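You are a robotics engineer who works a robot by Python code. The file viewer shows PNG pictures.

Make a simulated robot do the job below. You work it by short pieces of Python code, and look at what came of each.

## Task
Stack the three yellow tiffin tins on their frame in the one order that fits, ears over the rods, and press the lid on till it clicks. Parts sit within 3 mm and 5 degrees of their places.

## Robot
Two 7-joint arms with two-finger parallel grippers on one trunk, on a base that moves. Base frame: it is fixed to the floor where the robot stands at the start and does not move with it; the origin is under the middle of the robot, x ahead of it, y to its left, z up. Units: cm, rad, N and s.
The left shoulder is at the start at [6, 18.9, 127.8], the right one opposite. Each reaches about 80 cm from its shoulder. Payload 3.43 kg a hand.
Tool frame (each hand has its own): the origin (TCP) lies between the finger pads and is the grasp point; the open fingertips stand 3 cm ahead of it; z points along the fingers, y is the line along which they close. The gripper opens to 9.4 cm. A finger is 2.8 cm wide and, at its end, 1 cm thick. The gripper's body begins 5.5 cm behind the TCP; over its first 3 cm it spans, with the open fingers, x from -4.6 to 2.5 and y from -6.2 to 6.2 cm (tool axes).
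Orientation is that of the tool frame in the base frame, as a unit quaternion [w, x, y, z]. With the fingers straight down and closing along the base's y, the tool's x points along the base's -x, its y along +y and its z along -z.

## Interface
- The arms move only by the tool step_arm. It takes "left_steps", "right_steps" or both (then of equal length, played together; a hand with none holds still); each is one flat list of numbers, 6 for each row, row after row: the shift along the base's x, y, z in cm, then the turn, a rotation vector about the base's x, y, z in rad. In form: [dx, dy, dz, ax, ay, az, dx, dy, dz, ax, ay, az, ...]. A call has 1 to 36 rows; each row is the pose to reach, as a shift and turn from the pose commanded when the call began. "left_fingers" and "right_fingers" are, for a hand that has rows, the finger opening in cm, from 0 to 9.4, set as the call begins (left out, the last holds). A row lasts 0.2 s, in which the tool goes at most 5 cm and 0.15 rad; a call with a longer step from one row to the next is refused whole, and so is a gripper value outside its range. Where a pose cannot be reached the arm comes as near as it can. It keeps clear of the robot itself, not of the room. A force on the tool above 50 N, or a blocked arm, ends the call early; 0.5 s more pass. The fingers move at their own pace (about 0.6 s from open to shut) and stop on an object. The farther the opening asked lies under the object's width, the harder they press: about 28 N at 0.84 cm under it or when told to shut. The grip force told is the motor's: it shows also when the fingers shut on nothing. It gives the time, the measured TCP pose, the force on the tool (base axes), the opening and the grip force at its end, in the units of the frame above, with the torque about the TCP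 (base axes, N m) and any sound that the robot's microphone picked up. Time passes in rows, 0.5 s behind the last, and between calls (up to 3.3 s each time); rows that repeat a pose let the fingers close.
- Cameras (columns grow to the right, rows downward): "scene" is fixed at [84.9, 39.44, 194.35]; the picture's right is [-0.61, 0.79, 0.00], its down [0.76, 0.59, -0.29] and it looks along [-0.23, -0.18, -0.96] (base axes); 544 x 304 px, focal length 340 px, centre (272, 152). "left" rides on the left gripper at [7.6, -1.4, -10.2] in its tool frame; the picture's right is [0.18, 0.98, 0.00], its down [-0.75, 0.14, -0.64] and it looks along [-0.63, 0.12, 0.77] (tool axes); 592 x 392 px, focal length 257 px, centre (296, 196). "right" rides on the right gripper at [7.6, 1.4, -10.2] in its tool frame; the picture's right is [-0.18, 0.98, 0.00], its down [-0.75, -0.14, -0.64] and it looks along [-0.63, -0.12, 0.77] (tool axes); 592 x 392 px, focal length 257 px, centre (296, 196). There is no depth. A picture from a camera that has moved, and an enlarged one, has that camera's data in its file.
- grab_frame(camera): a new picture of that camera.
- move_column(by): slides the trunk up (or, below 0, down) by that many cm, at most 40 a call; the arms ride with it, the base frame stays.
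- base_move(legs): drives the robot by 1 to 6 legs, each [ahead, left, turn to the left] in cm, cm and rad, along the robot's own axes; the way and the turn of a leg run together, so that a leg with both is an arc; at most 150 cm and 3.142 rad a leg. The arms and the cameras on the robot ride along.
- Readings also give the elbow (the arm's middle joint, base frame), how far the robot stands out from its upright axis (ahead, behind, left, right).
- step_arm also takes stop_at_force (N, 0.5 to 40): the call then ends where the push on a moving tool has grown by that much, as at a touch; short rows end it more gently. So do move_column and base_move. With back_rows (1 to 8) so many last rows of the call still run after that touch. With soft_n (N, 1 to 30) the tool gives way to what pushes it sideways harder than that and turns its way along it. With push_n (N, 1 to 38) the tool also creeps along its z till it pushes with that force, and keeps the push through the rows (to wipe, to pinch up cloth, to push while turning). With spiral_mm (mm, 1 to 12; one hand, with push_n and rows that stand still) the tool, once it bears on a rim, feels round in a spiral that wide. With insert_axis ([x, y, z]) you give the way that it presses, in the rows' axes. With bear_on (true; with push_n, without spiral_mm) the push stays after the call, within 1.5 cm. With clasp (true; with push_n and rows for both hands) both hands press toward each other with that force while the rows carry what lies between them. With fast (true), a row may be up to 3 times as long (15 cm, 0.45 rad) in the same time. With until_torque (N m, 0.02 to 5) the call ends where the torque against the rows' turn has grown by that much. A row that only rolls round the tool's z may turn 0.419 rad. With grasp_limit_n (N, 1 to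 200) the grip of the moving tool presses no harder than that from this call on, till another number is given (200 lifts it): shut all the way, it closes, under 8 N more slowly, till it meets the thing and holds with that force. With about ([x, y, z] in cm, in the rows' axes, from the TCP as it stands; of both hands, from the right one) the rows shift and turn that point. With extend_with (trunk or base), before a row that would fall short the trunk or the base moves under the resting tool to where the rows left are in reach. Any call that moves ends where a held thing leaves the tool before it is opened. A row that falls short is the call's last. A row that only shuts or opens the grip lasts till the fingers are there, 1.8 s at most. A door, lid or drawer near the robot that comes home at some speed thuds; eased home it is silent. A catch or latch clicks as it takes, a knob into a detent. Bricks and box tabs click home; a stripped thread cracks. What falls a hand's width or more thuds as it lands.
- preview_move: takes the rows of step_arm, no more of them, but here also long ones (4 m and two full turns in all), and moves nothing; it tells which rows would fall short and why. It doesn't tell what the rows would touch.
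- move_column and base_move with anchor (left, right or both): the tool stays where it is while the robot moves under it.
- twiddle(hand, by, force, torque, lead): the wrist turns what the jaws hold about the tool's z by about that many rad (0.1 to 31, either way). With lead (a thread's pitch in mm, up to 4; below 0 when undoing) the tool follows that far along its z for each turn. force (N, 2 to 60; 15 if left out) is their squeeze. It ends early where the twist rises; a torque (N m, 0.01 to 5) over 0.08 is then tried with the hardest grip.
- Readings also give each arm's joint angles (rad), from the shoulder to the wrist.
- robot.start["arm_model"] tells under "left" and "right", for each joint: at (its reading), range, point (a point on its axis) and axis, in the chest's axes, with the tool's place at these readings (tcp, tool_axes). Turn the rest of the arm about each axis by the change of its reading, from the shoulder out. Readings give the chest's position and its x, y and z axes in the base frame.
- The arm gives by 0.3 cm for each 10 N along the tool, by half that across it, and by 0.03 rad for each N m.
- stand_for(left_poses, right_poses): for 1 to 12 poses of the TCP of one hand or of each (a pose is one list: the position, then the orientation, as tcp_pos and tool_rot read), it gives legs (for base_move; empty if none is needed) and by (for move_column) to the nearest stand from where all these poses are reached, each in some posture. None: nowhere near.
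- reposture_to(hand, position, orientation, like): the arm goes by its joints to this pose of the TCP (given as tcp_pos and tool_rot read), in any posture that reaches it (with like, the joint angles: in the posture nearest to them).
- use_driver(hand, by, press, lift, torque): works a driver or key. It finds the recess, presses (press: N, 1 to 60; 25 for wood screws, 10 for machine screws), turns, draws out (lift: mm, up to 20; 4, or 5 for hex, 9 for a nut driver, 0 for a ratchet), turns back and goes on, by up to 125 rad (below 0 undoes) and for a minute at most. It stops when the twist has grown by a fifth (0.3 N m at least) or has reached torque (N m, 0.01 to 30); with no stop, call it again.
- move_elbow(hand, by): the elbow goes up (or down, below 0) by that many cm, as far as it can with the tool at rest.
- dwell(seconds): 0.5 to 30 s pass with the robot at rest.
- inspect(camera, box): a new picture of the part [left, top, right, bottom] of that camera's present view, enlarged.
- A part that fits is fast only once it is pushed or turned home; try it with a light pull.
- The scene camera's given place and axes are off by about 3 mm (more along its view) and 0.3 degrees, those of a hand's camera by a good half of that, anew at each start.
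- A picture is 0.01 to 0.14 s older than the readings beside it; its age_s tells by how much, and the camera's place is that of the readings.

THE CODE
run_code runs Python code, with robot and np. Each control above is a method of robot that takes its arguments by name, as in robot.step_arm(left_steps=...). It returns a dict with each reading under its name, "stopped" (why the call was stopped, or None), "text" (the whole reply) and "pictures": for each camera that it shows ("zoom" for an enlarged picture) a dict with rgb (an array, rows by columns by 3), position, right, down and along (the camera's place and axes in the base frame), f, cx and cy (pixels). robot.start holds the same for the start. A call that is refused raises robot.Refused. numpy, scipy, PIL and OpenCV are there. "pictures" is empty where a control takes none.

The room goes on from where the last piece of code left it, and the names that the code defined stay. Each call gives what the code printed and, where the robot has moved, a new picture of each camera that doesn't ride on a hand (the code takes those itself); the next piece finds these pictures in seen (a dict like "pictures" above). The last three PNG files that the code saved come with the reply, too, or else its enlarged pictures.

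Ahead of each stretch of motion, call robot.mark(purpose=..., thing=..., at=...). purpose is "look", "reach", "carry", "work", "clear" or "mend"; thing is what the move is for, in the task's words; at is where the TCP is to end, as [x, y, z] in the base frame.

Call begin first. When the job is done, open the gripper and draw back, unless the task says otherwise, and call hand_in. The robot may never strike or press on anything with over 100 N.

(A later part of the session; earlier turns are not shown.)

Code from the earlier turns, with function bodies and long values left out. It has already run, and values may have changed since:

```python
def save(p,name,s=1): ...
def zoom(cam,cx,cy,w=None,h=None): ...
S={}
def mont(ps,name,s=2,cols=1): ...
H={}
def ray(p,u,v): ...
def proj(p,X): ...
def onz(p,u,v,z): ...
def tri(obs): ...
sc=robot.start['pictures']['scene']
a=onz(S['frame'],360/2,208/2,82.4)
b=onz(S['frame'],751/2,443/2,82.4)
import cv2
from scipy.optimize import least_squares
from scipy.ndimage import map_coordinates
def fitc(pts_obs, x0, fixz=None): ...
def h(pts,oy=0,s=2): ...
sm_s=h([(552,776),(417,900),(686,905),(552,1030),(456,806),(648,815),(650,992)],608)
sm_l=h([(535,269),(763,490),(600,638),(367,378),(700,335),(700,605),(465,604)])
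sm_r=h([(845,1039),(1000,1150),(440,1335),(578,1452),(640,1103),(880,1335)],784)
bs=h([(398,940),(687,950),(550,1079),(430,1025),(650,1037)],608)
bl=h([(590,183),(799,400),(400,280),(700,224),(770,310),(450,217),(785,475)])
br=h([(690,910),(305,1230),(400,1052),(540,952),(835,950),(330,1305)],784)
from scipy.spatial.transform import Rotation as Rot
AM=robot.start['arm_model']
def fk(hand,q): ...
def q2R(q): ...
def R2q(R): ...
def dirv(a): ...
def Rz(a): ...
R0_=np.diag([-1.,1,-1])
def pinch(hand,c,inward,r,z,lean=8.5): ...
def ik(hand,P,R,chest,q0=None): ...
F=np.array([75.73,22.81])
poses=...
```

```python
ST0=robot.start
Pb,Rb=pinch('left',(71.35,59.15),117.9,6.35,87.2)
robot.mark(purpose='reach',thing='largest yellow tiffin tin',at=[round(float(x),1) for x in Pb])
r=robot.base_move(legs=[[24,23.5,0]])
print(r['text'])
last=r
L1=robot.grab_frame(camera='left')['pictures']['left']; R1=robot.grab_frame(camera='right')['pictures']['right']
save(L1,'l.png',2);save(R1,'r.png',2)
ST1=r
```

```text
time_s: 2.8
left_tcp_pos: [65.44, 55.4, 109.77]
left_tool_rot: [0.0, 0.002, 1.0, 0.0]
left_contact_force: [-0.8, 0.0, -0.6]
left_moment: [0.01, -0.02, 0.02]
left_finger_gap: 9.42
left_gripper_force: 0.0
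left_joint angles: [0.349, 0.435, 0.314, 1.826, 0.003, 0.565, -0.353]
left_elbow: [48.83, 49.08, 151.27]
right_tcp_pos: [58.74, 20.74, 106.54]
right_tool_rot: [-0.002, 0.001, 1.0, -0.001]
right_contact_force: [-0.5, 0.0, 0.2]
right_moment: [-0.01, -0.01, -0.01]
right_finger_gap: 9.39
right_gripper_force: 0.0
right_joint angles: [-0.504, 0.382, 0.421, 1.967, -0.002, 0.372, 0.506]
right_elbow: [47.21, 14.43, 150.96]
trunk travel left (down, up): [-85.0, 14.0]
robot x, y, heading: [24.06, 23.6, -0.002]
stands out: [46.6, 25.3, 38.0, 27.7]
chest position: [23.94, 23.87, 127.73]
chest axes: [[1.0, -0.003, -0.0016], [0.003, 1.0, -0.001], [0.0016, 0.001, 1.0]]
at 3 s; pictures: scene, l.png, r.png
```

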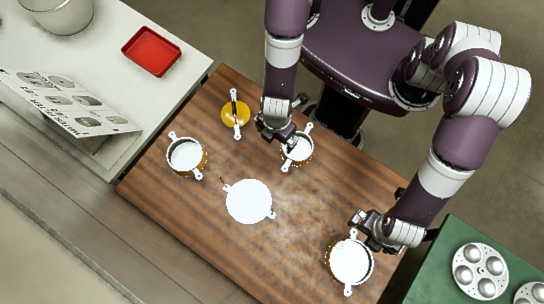

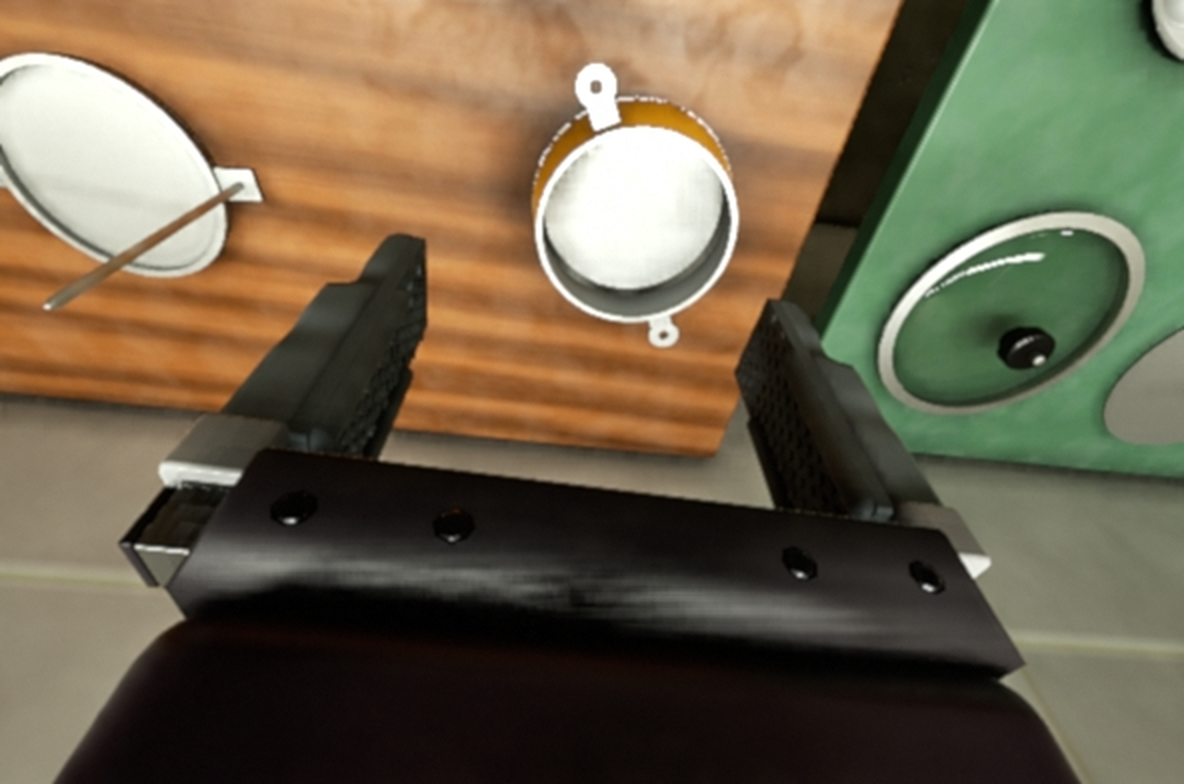

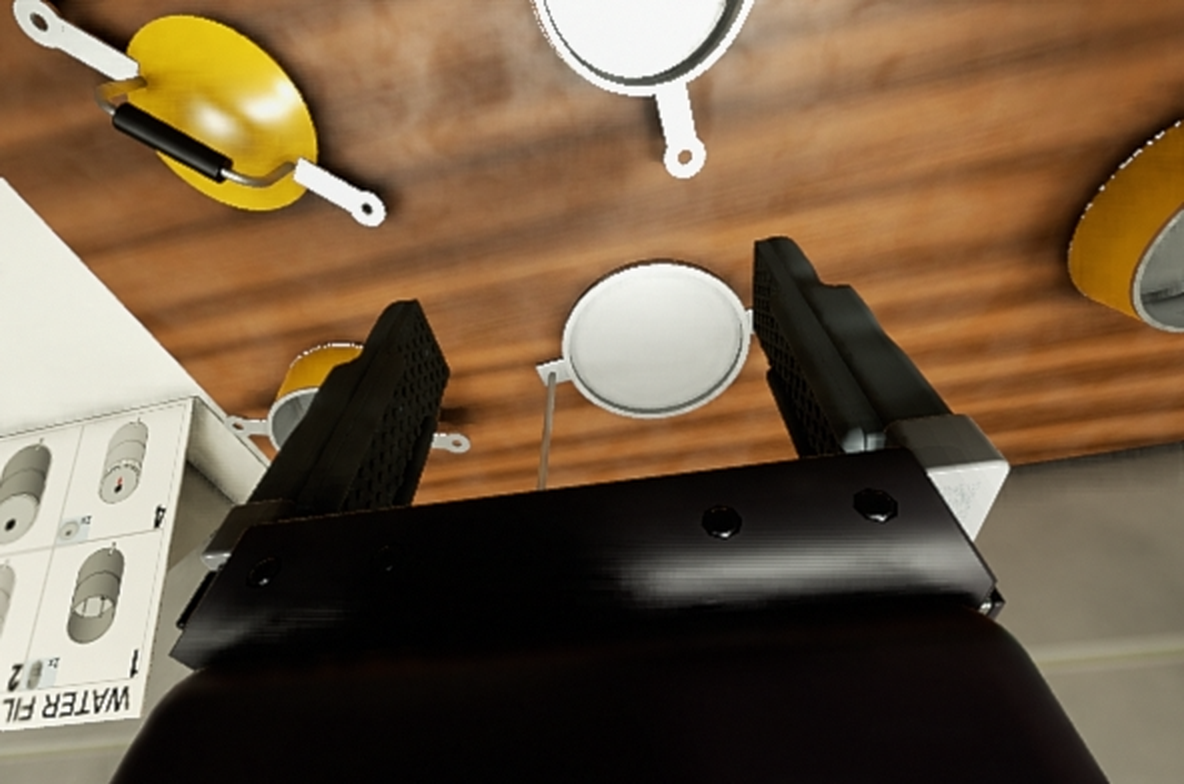

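```python
H['l1_big']=zoom('left',318,103,226,150)
H['l1_rod']=zoom('left',100,90,200,132.4)
H['r1_frame']=zoom('right',325,180,166,110)
H['r1_lid']=zoom('right',100,66,200,132.4)
H['r1_big']=zoom('right',505,115,174,115)
H['r1_small']=zoom('right',322,50,151,100)
mont([H['l1_big'],H['l1_rod']],'a.png');mont([H['r1_frame'],H['r1_lid']],'b.png');mont([H['r1_big'],H['r1_small']],'c.png')
for i in range(3):
    g=robot.grab_frame(camera='left')['pictures']['left'];print(g['position'],g['along'],g['right'])
print(H['l1_big']['position'],H['l1_rod']['position'])
```

```text
Traceback (most recent call last):
  File "code9", line 5, in <module>
    H['r1_lid']=zoom('right',100,66,200,132.4)
                ~~~~^^^^^^^^^^^^^^^^^^^^^^^^^^
  File "code2", line 5, in zoom
    r=robot.inspect(camera=cam,box=[cx-w/2,cy-h/2,cx+w/2,cy+h/2])
Refused: -0.20000000000000284 is not a number from 0 to 392
at 3 s; pictures: 025_zoom.png, 026_zoom.png, 027_zoom.png
```

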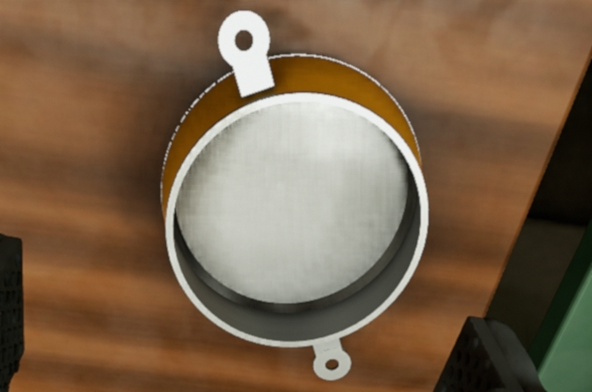

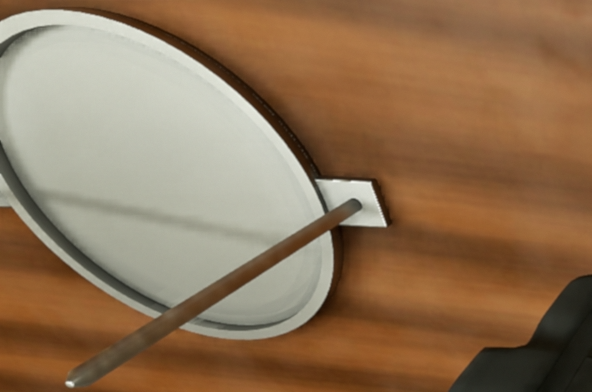

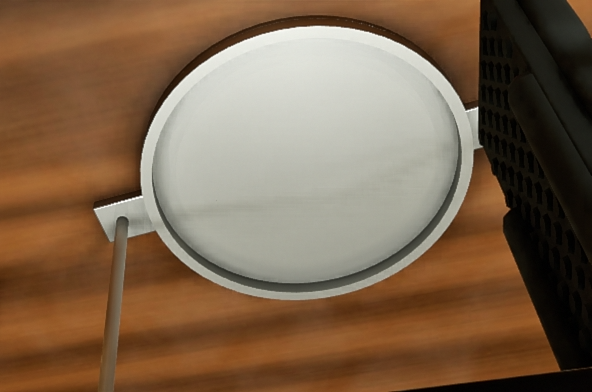

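```python
def zoom(cam,cx,cy,w=None,h=None):
    W,Hh=(544,304) if cam=='scene' else (592,392)
    if w is None: w=W/6
    h=w*Hh/W
    cx=min(max(cx,w/2+.01),W-w/2-.01);cy=min(max(cy,h/2+.01),Hh-h/2-.01)
    p=robot.inspect(camera=cam,box=[float(cx-w/2),float(cy-h/2),float(cx+w/2),float(cy+h/2)])['pictures']['zoom']
    p['cam']=cam
    return p
H['r1_lid']=zoom('right',100,66,200)
H['r1_big']=zoom('right',505,115,174)
H['r1_small']=zoom('right',322,50,151)
mont([H['r1_lid'],H['r1_big']],'b.png');mont([H['r1_small']],'c.png')
for i in range(3):
    g=robot.grab_frame(camera='left')['pictures']['left'];print(g['position'],g['along'],g['right'],g['f'])
print(H['l1_big']['position'],H['l1_rod']['position'])
```

```text
[ 57.81  54.03 120.08] [ 0.631  0.115 -0.767] [-0.182  0.983 -0.002] 257.1
[ 57.81  54.03 120.08] [ 0.631  0.115 -0.767] [-0.182  0.983 -0.002] 257.1
[ 57.81  54.03 120.08] [ 0.631  0.115 -0.767] [-0.182  0.983 -0.002] 257.1
[ 57.81  54.03 120.08] [ 57.81  54.03 120.08]
at 3 s; pictures: b.png, c.png
```

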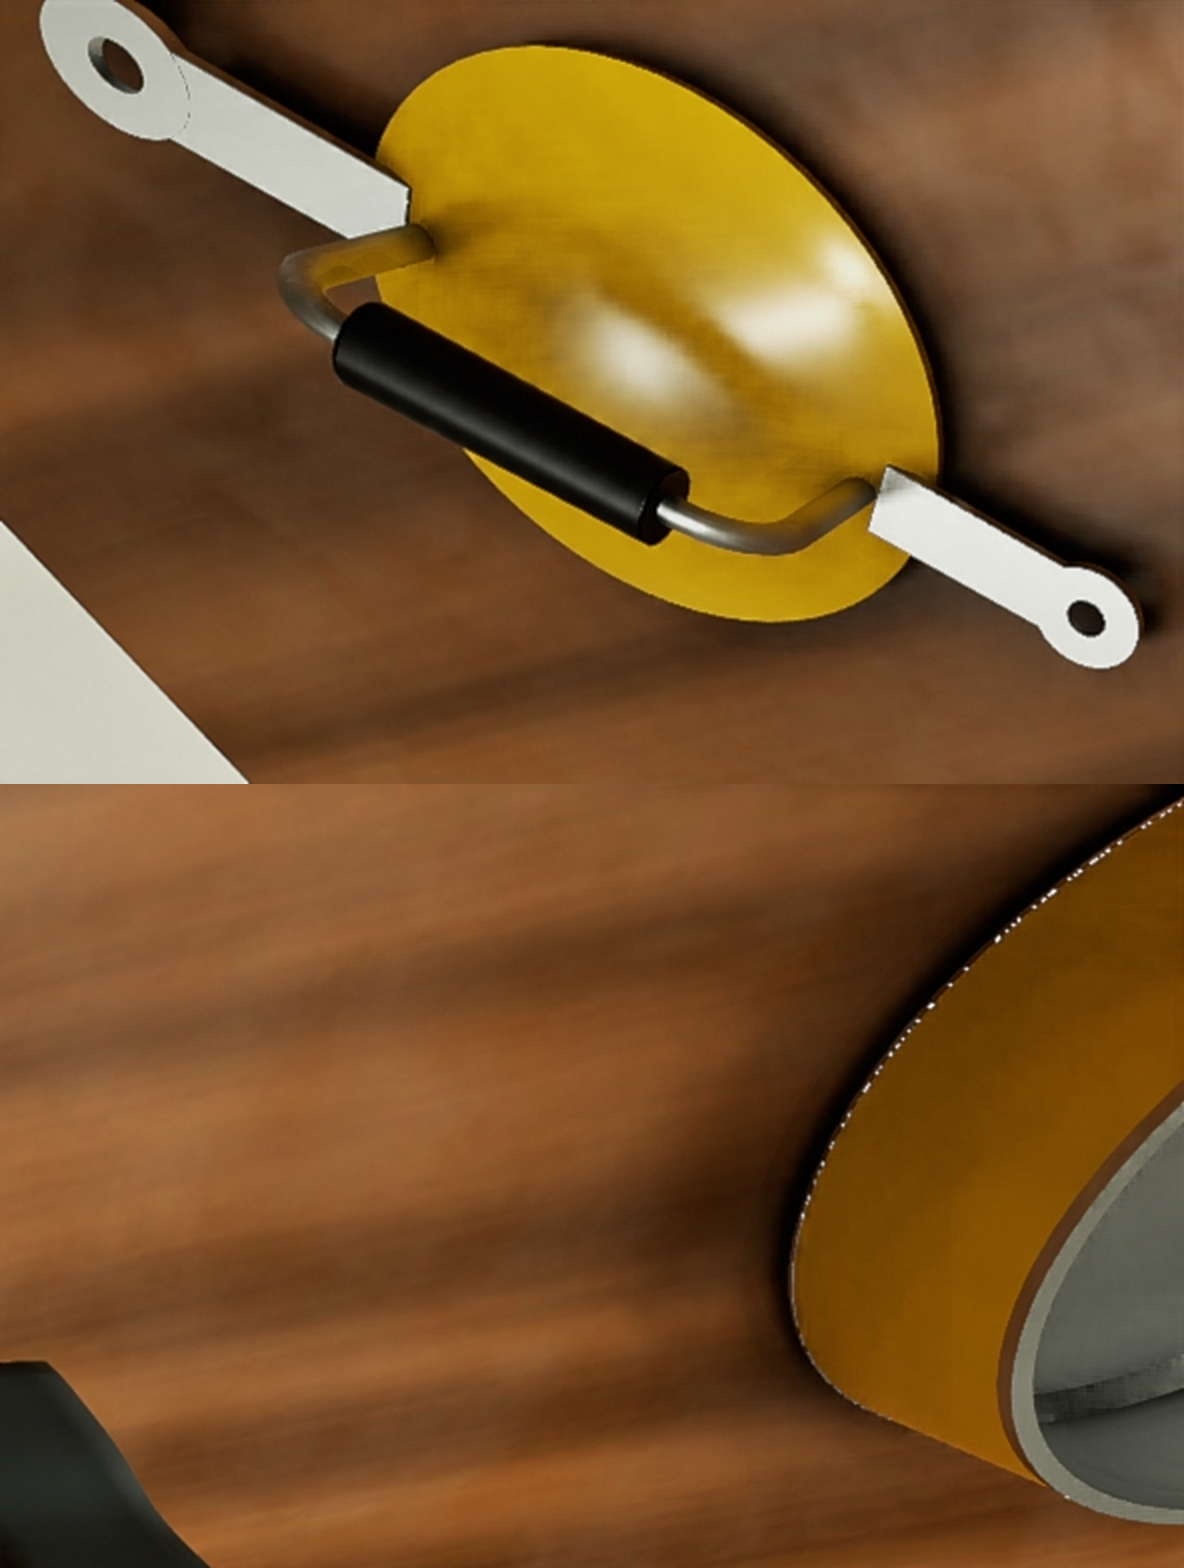

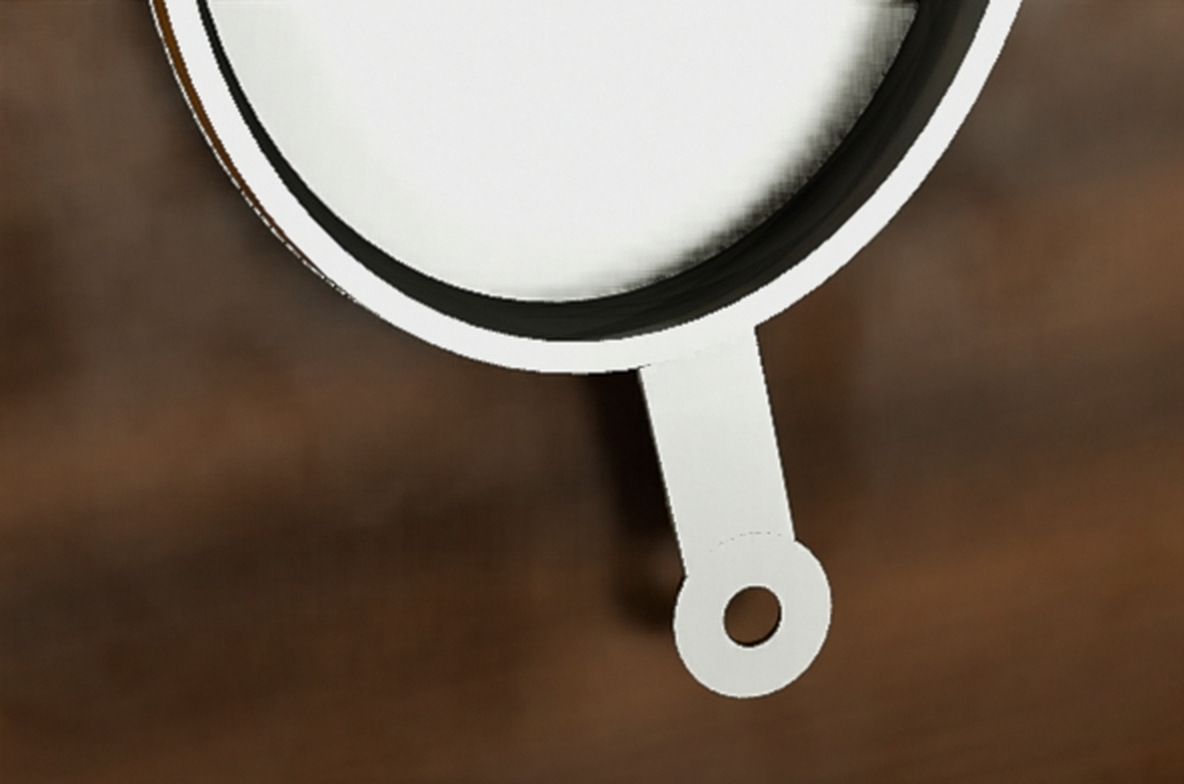

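```python
from scipy.ndimage import gaussian_filter
for k in S: S[k]['cam']='scene';S[k]['grp']=None
for k in H:
    H[k]['cam']='left' if k[0]=='l' else 'right'; H[k]['grp']=k.split('_')[0]
def corr(p,c):
    B=np.stack([p['right'],p['down'],p['along']],1)
    U,_,Vt=np.linalg.svd(B);B=U@Vt
    B2=B@Rot.from_rotvec(c[3:6]).as_matrix()
    q=dict(p);q['position']=np.array(p['position'])+B@c[:3];q['right'],q['down'],q['along']=B2.T
    return q
def chan(p):
    if '_g' not in p: p['_g']=gaussian_filter(np.asarray(p['rgb'],float)[...,2],0.6)
    return p['_g']
def circ(c,r,ang,R=None):
    X=np.stack([r*np.cos(ang),r*np.sin(ang),0*ang],1)
    return np.asarray(c)+(X if R is None else X@R.T)
def edges(p,pc,c,r,ang,pol,rng,R=None,thr=12):
    # pol=+1: bright inside the circle
    g=chan(p);uv=proj(pc,circ(c,r,ang,R));t=proj(pc,circ(c,r,ang+1e-3,R))-uv;o=proj(pc,circ(c,r*1.01,ang,R))-uv
    n=np.stack([t[:,1],-t[:,0]],1);n/=np.linalg.norm(n,axis=1)[:,None];n*=np.sign((n*o).sum(1))[:,None]
    s=np.arange(-rng,rng+.01,.25);out=[]
    for i in range(len(ang)):
        P=uv[i]+s[:,None]*n[i]
        if P.min()<1 or P[:,0].max()>g.shape[1]-1 or P[:,1].max()>g.shape[0]-1: continue
        v=map_coordinates(g,[P[:,1]-.5,P[:,0]-.5],order=1)
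        d=-pol*(v[4:]-v[:-4]);j=np.argmax(d)
        if d[j]<thr or j<2 or j>len(d)-3: continue
        lo=max(j-5,0);w=np.clip(d[lo:j+6]-0.5*d[j],0,None);sj=(w*s[2:-2][lo:j+6]).sum()/w.sum()
        out.append((ang[i],*(uv[i]+sj*n[i]),*n[i]))
    return np.array(out).reshape(-1,5)
G0=dict(a=8.78,ze=86.2,zr=86.95,t=0.4,ring=1.15,hole=0.42,zle=83.25,zf=83.0,rfo=7.43,rfi=6.88,ztip=99.4,
 small_x=51.87,small_y=24.64,small_w=7.7,small_r=5.23,mid_x=77.03,mid_y=-3.1,mid_w=72.8,mid_r=5.9,big_x=71.35,big_y=59.15,big_w=27.9,big_r=6.56,
 lid_x=54.54,lid_y=-0.6,lid_w=45.,frame_x=75.73,frame_y=22.81,frame_w=97.07)
def feats(G,ob):
    c=np.array([G[ob+'_x'],G[ob+'_y'],0]);w=G[ob+'_w'];Z=np.array([0,0,1.]);full=np.linspace(0,2*np.pi,48,endpoint=False);f=[]
    if ob=='frame':
        return [(c+Z*G['zf'],G['rfo'],full,1),(c+Z*G['zf'],G['rfi'],full,-1)]
    if ob!='lid':
        f+=[(c+Z*G['zr'],G[ob+'_r'],full,1),(c+Z*G['zr'],G[ob+'_r']-G['t'],full,-1)]
    for k in (0,180):
        e=c+dirv(w+k)*G['a']+Z*G['zle' if ob=='lid' else 'ze']
        f+=[(e,G['ring'],np.radians(G0[ob+'_w']+k+np.linspace(-120,120,20)),1),(e,G['hole'],full[::4],-1)]
    return f
views=[(S[k],k) for k in S]+[(H['l_small'],'small'),(H['r_small'],'small'),(H['l_lid'],'lid'),(H['r_lid'],'lid'),(H['l_mid'],'mid'),(H['l_frame'],'frame'),
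 (H['l1_big'],'big'),(H['l1_rod'],'frame'),(H['r1_frame'],'frame'),(H['r1_lid'],'lid'),(H['r1_big'],'big'),(H['r1_small'],'small')]
# hand-picked points: (pic, function of G, u, v)
def ear(ob,k,zk): return lambda G:np.array([G[ob+'_x'],G[ob+'_y'],G[zk]])+dirv(G[ob+'_w']+k)*G['a']
pts=[(S['frame'],ear('frame',180,'ztip'),149,53.5),(S['frame'],ear('frame',0,'ztip'),376.5,189.5),(H['r_rod'],ear('frame',0,'ztip'),709/1.5,565/1.5),(H['l1_rod'],ear('frame',0,'ztip'),70,384),
 (S['small'],ear('small',180,'ze'),328.5,58.5),(H['l_small'],ear('small',180,'ze'),264,45),(H['r_small'],ear('small',180,'ze'),386.5,33),
 (S['small'],ear('small',0,'ze'),219,245),(H['l_small'],ear('small',0,'ze'),300.5,360.5),(H['r_small'],ear('small',0,'ze'),302.5,370.5),(H['r1_small'],ear('small',0,'ze'),376.3,308),
 (S['lid'],ear('lid',180,'zle'),264,53),(H['r_lid'],ear('lid',180,'zle'),88.5,88.5),(H['r1_lid'],ear('lid',180,'zle'),58,32.5),
 (S['lid'],ear('lid',0,'zle'),283.5,249),(H['r_lid'],ear('lid',0,'zle'),497,321.5),(H['l_lid'],ear('lid',0,'zle'),471,386.5),(H['r1_lid'],ear('lid',0,'zle'),543,309),
 (S['mid'],ear('mid',180,'ze'),211.5,58.5),(S['mid'],ear('mid',0,'ze'),328.5,238),(H['l_mid'],ear('mid',180,'ze'),166/1.5,279/1.5),
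 (S['big'],ear('big',180,'ze'),284,22.5),(S['big'],ear('big',0,'ze'),257.5,282),(H['l1_big'],ear('big',180,'ze'),244,40.5),(H['l1_big'],ear('big',0,'ze'),332,364)]
keys=list(G0);grps=['l','r','l1','r1'];cams=['scene','left','right']
def unpack(x):
    G=dict(zip(keys,x));n=len(keys)
    C={c:x[n+6*i:n+6*i+6] for i,c in enumerate(cams+grps)}
    return G,C
def cp(p,C):
    c=C[p['cam']].copy()
    if p.get('grp') in C: c=c+C[p['grp']]
    return corr(p,c)
sig=np.r_[[.25,.25,.4,.004,.004,.004],[.15]*3+[.0025]*3,[.15]*3+[.0025]*3,([.04]*3+[.002]*3)*4]
x0=np.r_[[G0[k] for k in keys],np.zeros(42)]
def resid(x,E):
    G,C=unpack(x);r=[x[len(keys):]/sig,(x[:len(keys)]-x0[:len(keys)])/3]
    for p,f,u,v in pts: r.append((proj(cp(p,C),f(G))-[u,v])/1.0)
    if E is not None:
        for (p,ob),es in zip(views,E):
            pc=cp(p,C)
            for (c,rr,_,_),e in zip(feats(G,ob),es):
                if len(e): r.append(((proj(pc,circ(c,rr,e[:,0]))-e[:,1:3])*e[:,3:5]).sum(1)/1.0)
    return np.concatenate(r)
x=least_squares(resid,x0,args=(None,)).x
for rng in (6,4,3,3):
    G,C=unpack(x)
    E=[[edges(p,cp(p,C),c,rr,a,pol,rng) for c,rr,a,pol in feats(G,ob)] for p,ob in views]
    s=least_squares(resid,x,args=(E,),loss='soft_l1',f_scale=1.0,x_scale='jac');x=s.x
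    print(rng,len(s.fun),np.median(abs(s.fun)))
G,C=unpack(x);print({k:round(v,3) for k,v in G.items()})
for k in C: print(k,C[k][:3],np.degrees(C[k][3:]))
def overlay(p,pc,fs,s=2,R=None):
    im=cv2.resize(np.asarray(p['rgb']).astype(np.uint8),None,fx=s,fy=s,interpolation=cv2.INTER_CUBIC)
    for c,rr,*_ in fs:
        for u,v in proj(pc,circ(c,rr,np.linspace(0,2*np.pi,90 if rr>2 else 20),R)):
            if abs(u)<3000 and abs(v)<3000: cv2.circle(im,(int(round(u*s-.5)),int(round(v*s-.5))),1,(255,0,0),-1)
    return {'rgb':im}
mont([overlay(p,cp(p,C),feats(G,ob)) for p,ob in views[5:11]],'a.png',0.7,2)
mont([overlay(p,cp(p,C),feats(G,ob)) for p,ob in views[11:]],'b.png',0.7,2)
mont([overlay(p,cp(p,C),feats(G,ob)) for p,ob in views[:5]],'c.png',0.8,2)
```

```text
6 1400 0.16043221592789025
4 1553 0.17020585078370518
3 1559 0.16825071344323
3 1558 0.16761739164095404
{'a': np.float64(8.797), 'ze': np.float64(86.503), 'zr': np.float64(87.501), 't': np.float64(0.364), 'ring': np.float64(1.114), 'hole': np.float64(0.395), 'zle': np.float64(83.496), 'zf': np.float64(83.103), 'rfo': np.float64(7.411), 'rfi': np.float64(6.887), 'ztip': np.float64(99.47), 'small_x': np.float64(51.586), 'small_y': np.float64(24.548), 'small_w': np.float64(7.772), 'small_r': np.float64(5.145), 'mid_x': np.float64(76.912), 'mid_y': np.float64(-3.131), 'mid_w': np.float64(72.991), 'mid_r': np.float64(5.844), 'big_x': np.float64(71.01), 'big_y': np.float64(59.129), 'big_w': np.float64(27.999), 'big_r': np.float64(6.542), 'lid_x': np.float64(54.344), 'lid_y': np.float64(-0.711), 'lid_w': np.float64(45.044), 'frame_x': np.float64(75.5), 'frame_y': np.float64(22.741), 'frame_w': np.float64(97.32)}
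scene [-0.029 -0.013 -0.445] [ 0.167  0.052 -0.214]
left [-0.151  0.011  0.176] [ 0.034 -0.038  0.006]
right [ 0.081 -0.084 -0.156] [-0.007  0.012 -0.012]
l [-0.006 -0.006  0.028] [-0.     0.047 -0.006]
r [ 0.002 -0.031  0.019] [-0.004  0.036 -0.027]
l1 [-0.002  0.007 -0.016] [ 0.022 -0.083  0.009]
r1 [ 0.003  0.022 -0.031] [-0.001 -0.027  0.019]
at 3 s; pictures: a.png, b.png, c.png
```

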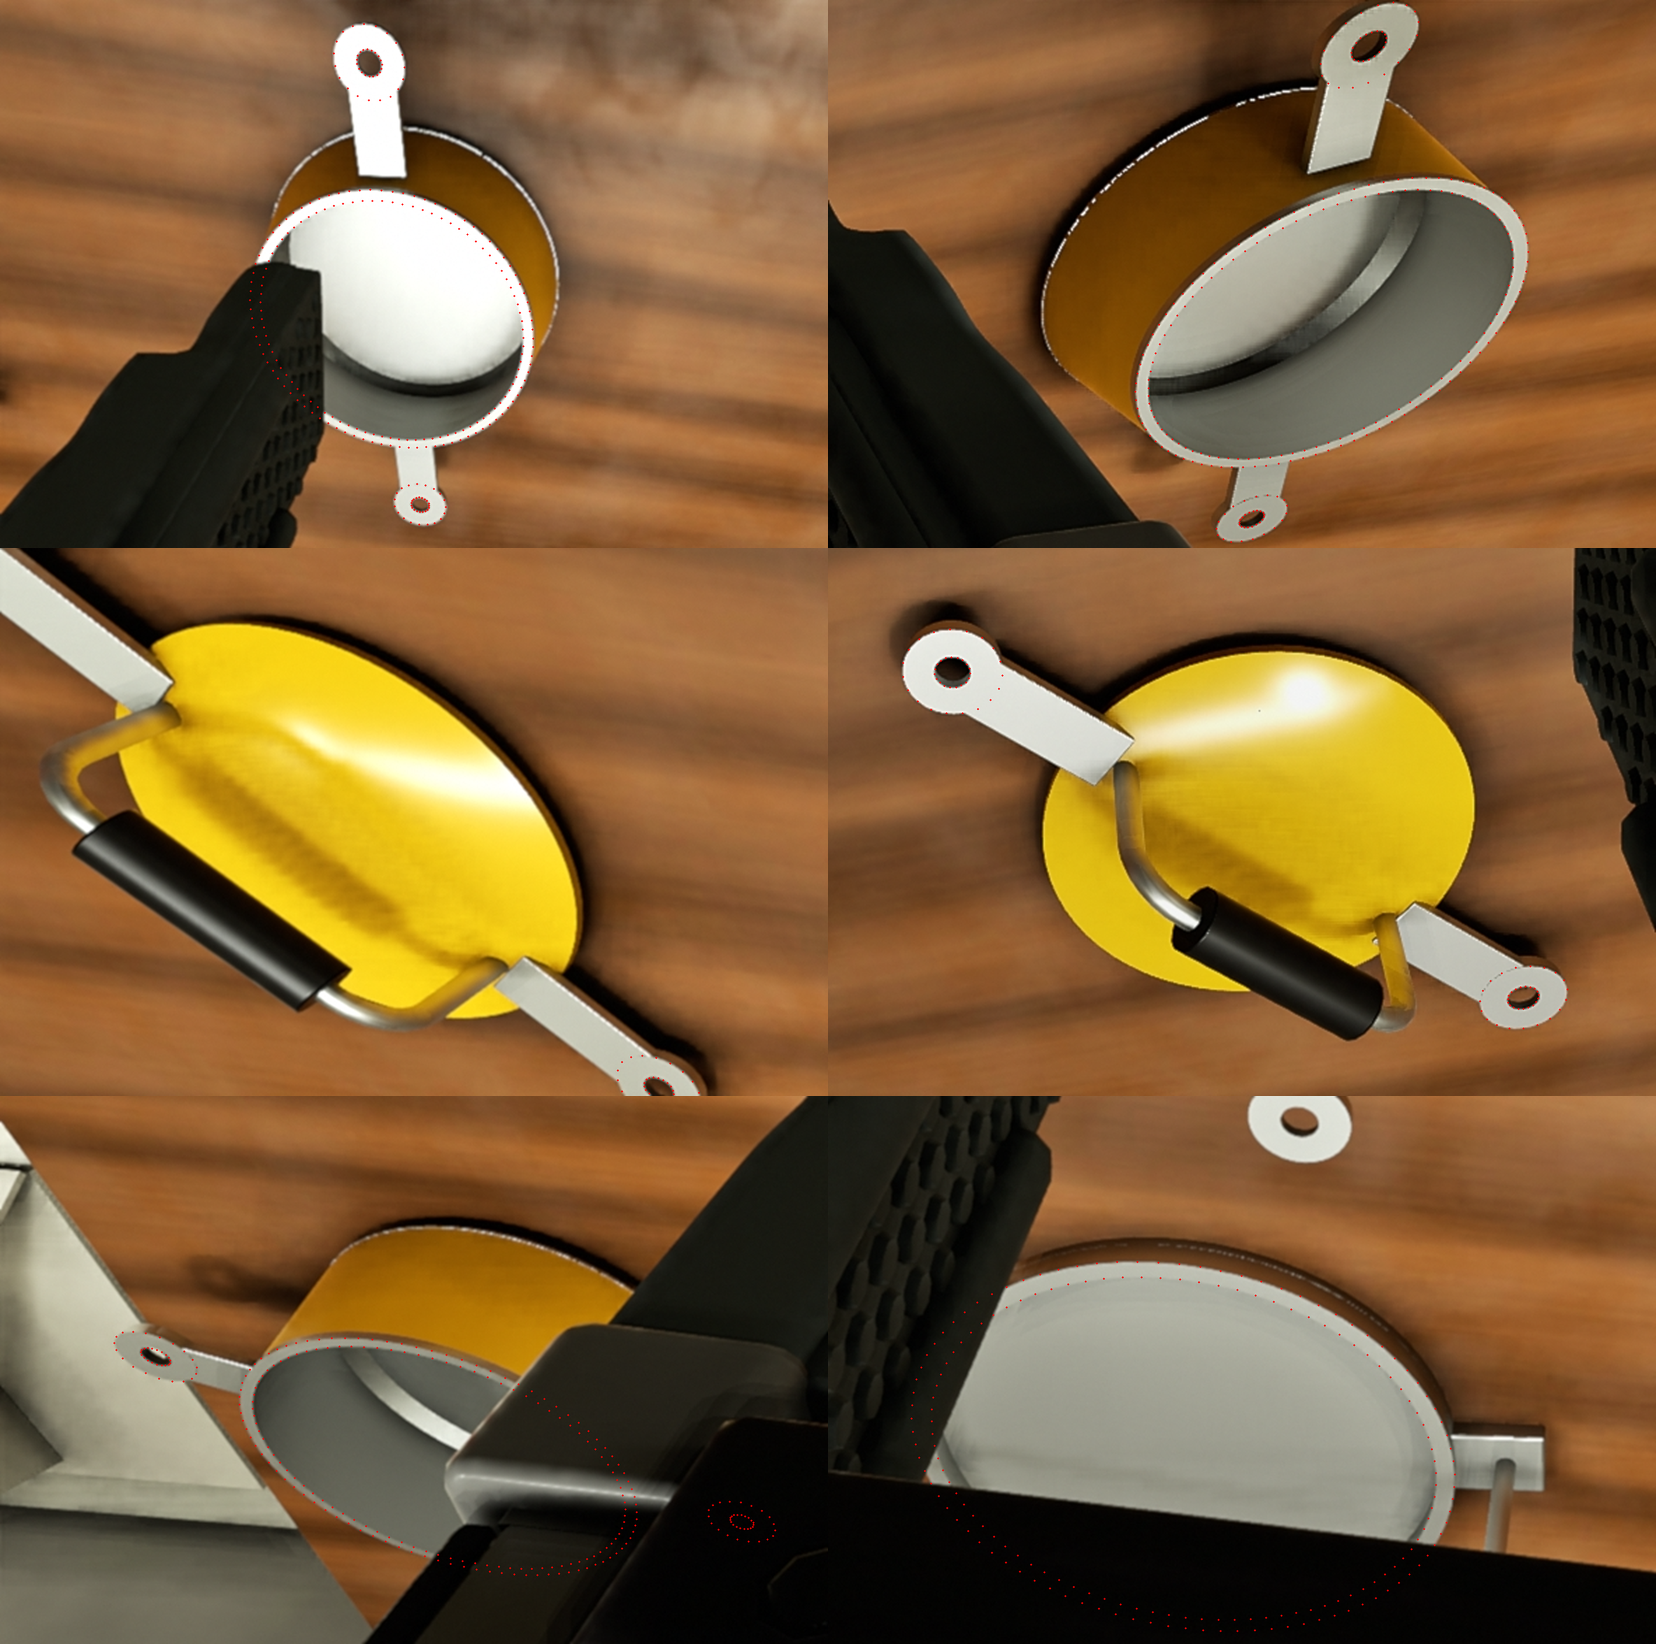

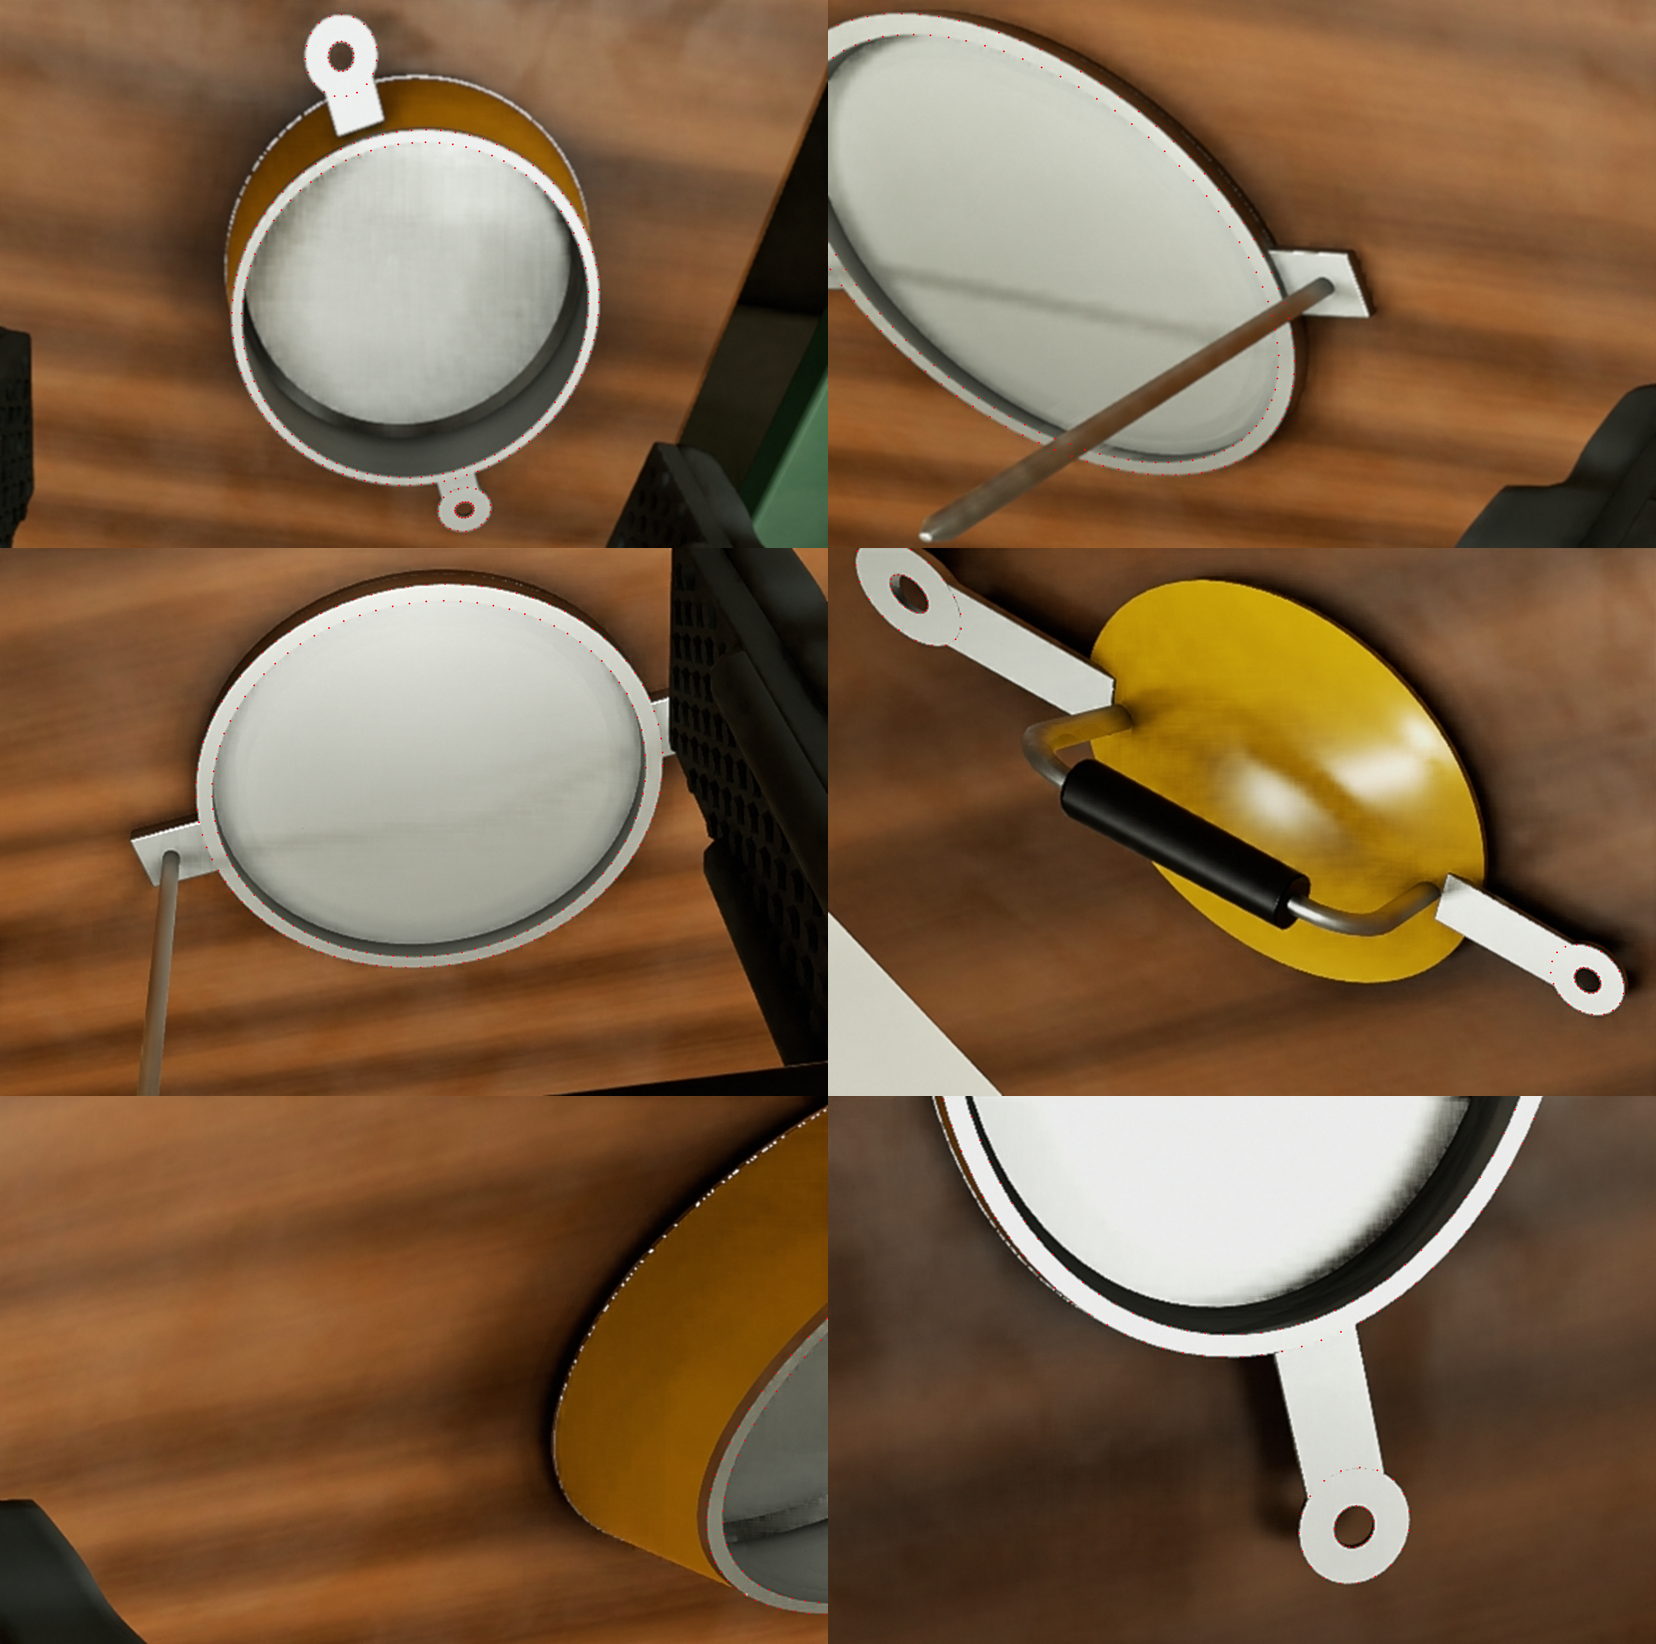

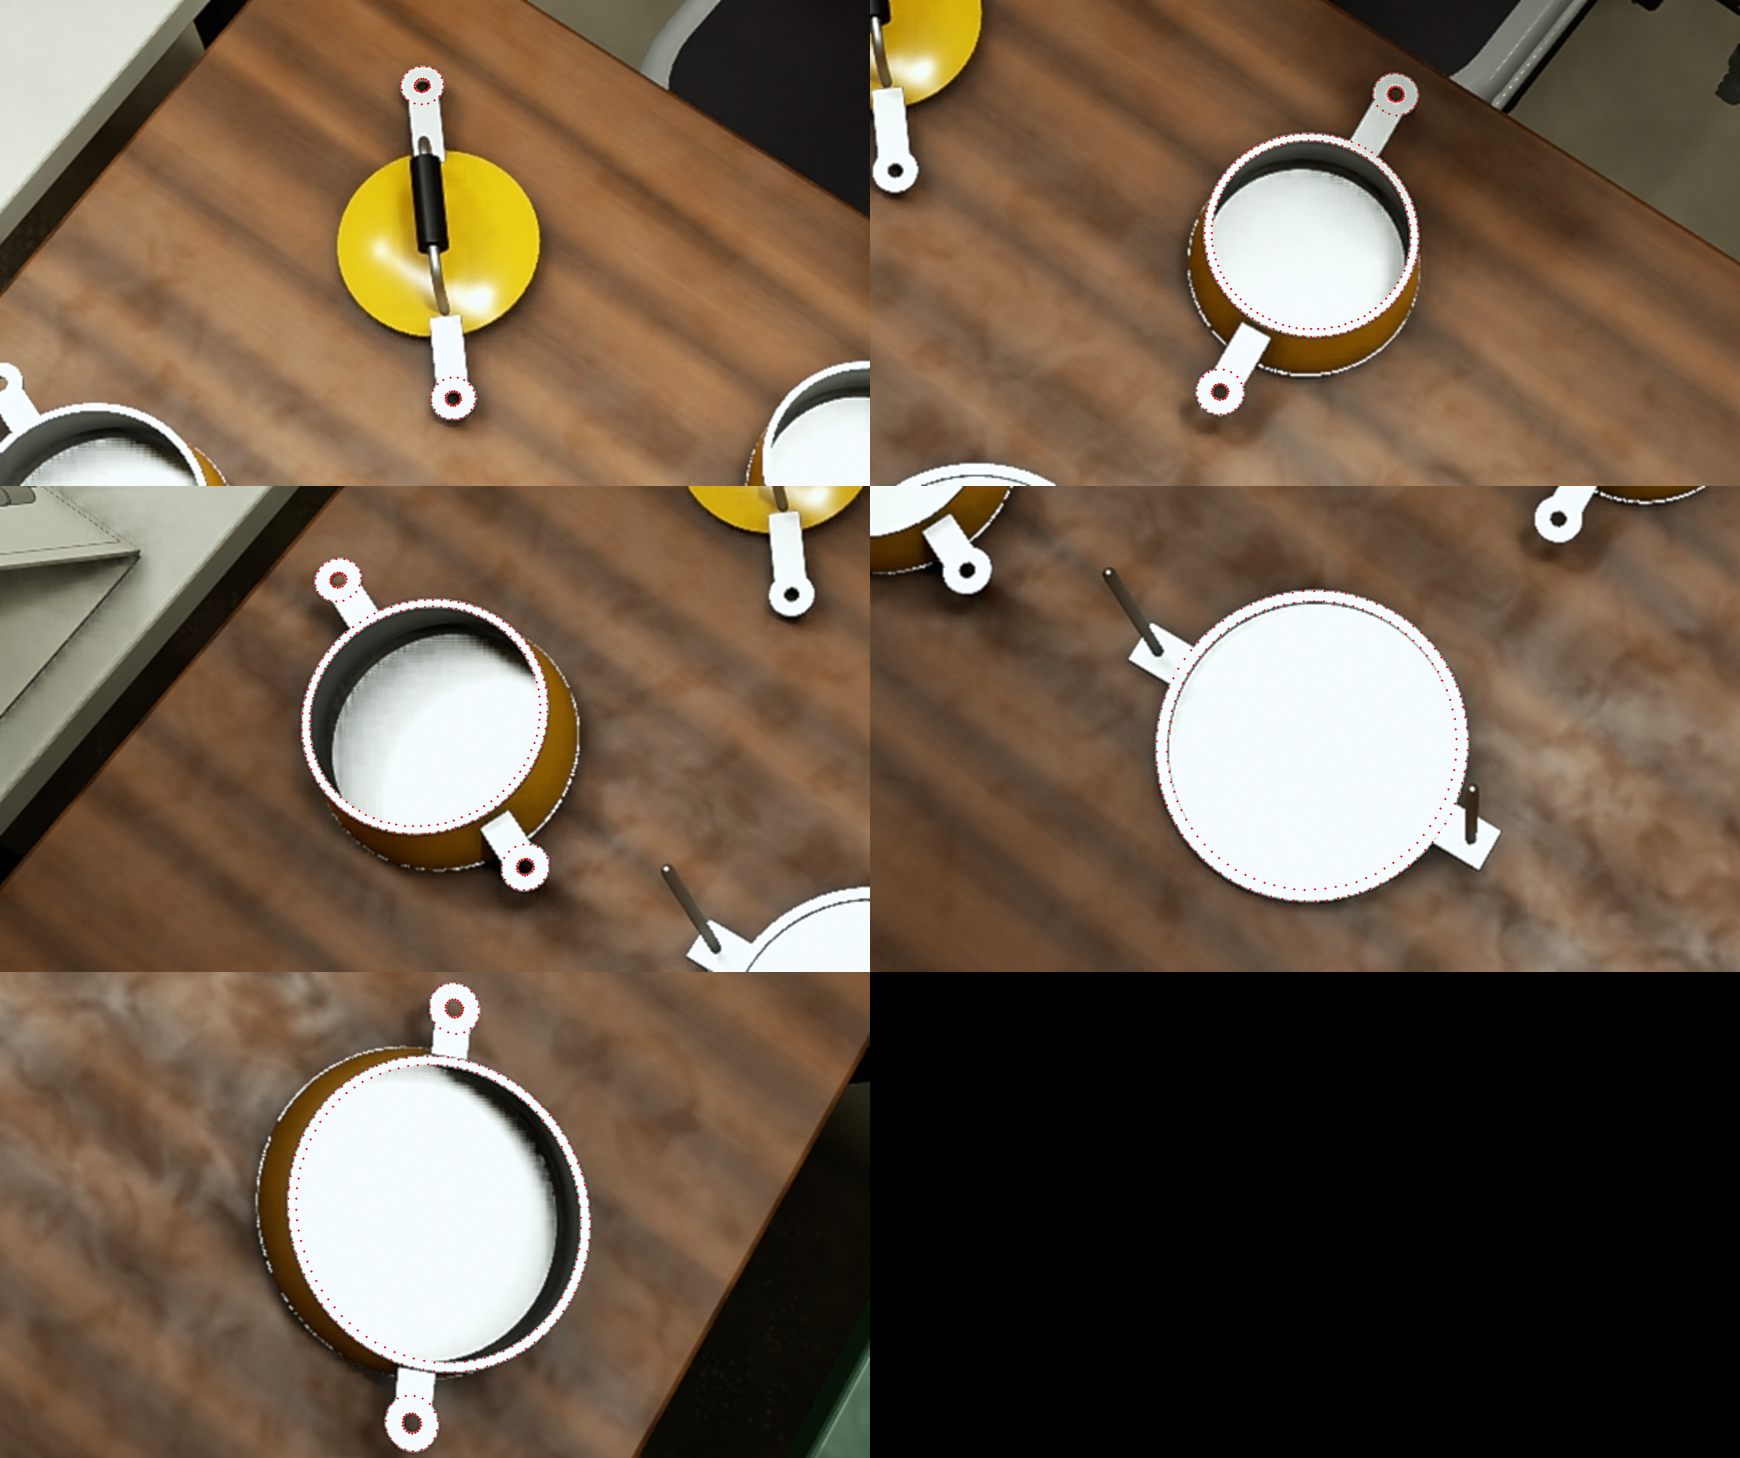

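```python
K=lambda p:cp(p,C)
print('small base',fitc([(K(S['small']),bs),(K(H['l_small']),bl),(K(H['r_small']),br)],[52,24.6,5,82.3]))
print('big base',fitc([(K(S['big']),h([(321,890),(500,701),(380,760),(370,1035),(450,1098)],608)),(K(H['l1_big']),[(300,54),(161,190),(190,110),(380,87),(418,145)]),(K(H['r1_big']),h([(793,1270),(1000,938),(900,1047),(1110,848),(830,1383)],784))],[71,59,7,82.4]))
print('handle a',tri([(K(H['r_lid']),524/2,(1316-784)/2),(K(H['l_lid']),146/2,405/2),(K(H['r1_lid']),357/2,342/2)]))
print('handle b',tri([(K(S['lid']),542/2,308/2),(K(H['l_lid']),465/2,632/2),(K(H['r1_lid']),664/2,506/2)]))
print('handle foot',tri([(K(H['l_lid']),712/2,600/2),(K(H['r1_lid']),862/2,490/2),(K(S['lid']),556/2,388/2)]))
print('lid edge',fitc([(K(S['lid']),h([(422,305),(675,300),(570,189),(525,420),(640,385),(460,222)])),(K(H['r_lid']),h([(307,1195),(925,1160),(650,931),(580,1418),(420,1375),(850,995)],784)),(K(H['r1_lid']),h([(540,45),(938,450),(780,622),(570,552),(800,180)]))],[54,0,5,82.7]))
print('rod base',tri([(K(S['frame']),751/2,443/2),(K(H['l_frame']),727/1.5,(983-588)/1.5),(K(H['l1_rod']),356,204)]))
print('rod base R',tri([(K(S['frame']),360/2,208/2),(K(H['r1_frame']),122,221)]))
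print('tab corner',tri([(K(H['l_frame']),767/1.5,(941-588)/1.5),(K(H['l1_rod']),377,180)]))
Zh=zoom('scene',280,125,90.7);Zl=zoom('scene',375,232,90.7)
def toolpts(pc,P,R,X): return proj(pc,np.asarray(X)@R.T+P)
def drawbox(im,pc,P,R,lo,hi,s=2,col=(255,0,0)):
    import itertools
    V=np.array(list(itertools.product(*zip(lo,hi))),float);uv=toolpts(pc,P,R,V)*s
    for i in range(8):
        for j in range(i):
            if (V[i]!=V[j]).sum()==1: cv2.line(im,tuple(int(a) for a in uv[i]),tuple(int(a) for a in uv[j]),col,1)
o=[]
for p,hd in ((Zh,'right'),(Zl,'left')):
    im=overlay(p,K(p),[])['rgb'];P=np.array(last[hd+'_tcp_pos']);R=q2R(last[hd+'_tool_rot'])
    drawbox(im,K(p),P,R,(-4.6,-6.2,-8.5),(2.5,6.2,-5.5));drawbox(im,K(p),P,R,(-7,-1.5,-9.5),(-4,1.5,-6.5),col=(0,255,0))
    y=1.4 if hd=='right' else -1.4
    drawbox(im,K(p),P,R,(7.4,y-.2,-10.4),(7.8,y+.2,-10),col=(0,255,255))
    o.append({'rgb':im})
mont(o,'a.png',1)
```

```text
small base (array([51.601, 24.559,  5.813, 82.793]), np.float64(0.03502866778846438))
big base (array([70.998, 59.121,  7.183, 82.835]), np.float64(0.05504433687614443))
handle a (array([52.593, -2.387, 87.792]), array([0.004, 0.033, 0.033]))
handle b (array([55.985,  0.98 , 87.74 ]), array([0.061, 0.039, 0.024]))
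handle foot (array([57.188,  2.191, 83.599]), array([0.035, 0.032, 0.045]))
lid edge (array([54.329, -0.711,  5.223, 83.014]), np.float64(0.04481501150452037))
rod base (array([74.401, 31.466, 82.659]), array([0.025, 0.008, 0.027]))
rod base R (array([76.647, 14.005, 82.661]), array([0.021, 0.021]))
tab corner (array([73.287, 32.34 , 82.036]), array([0.005, 0.005]))
at 3 s; pictures: a.png
```

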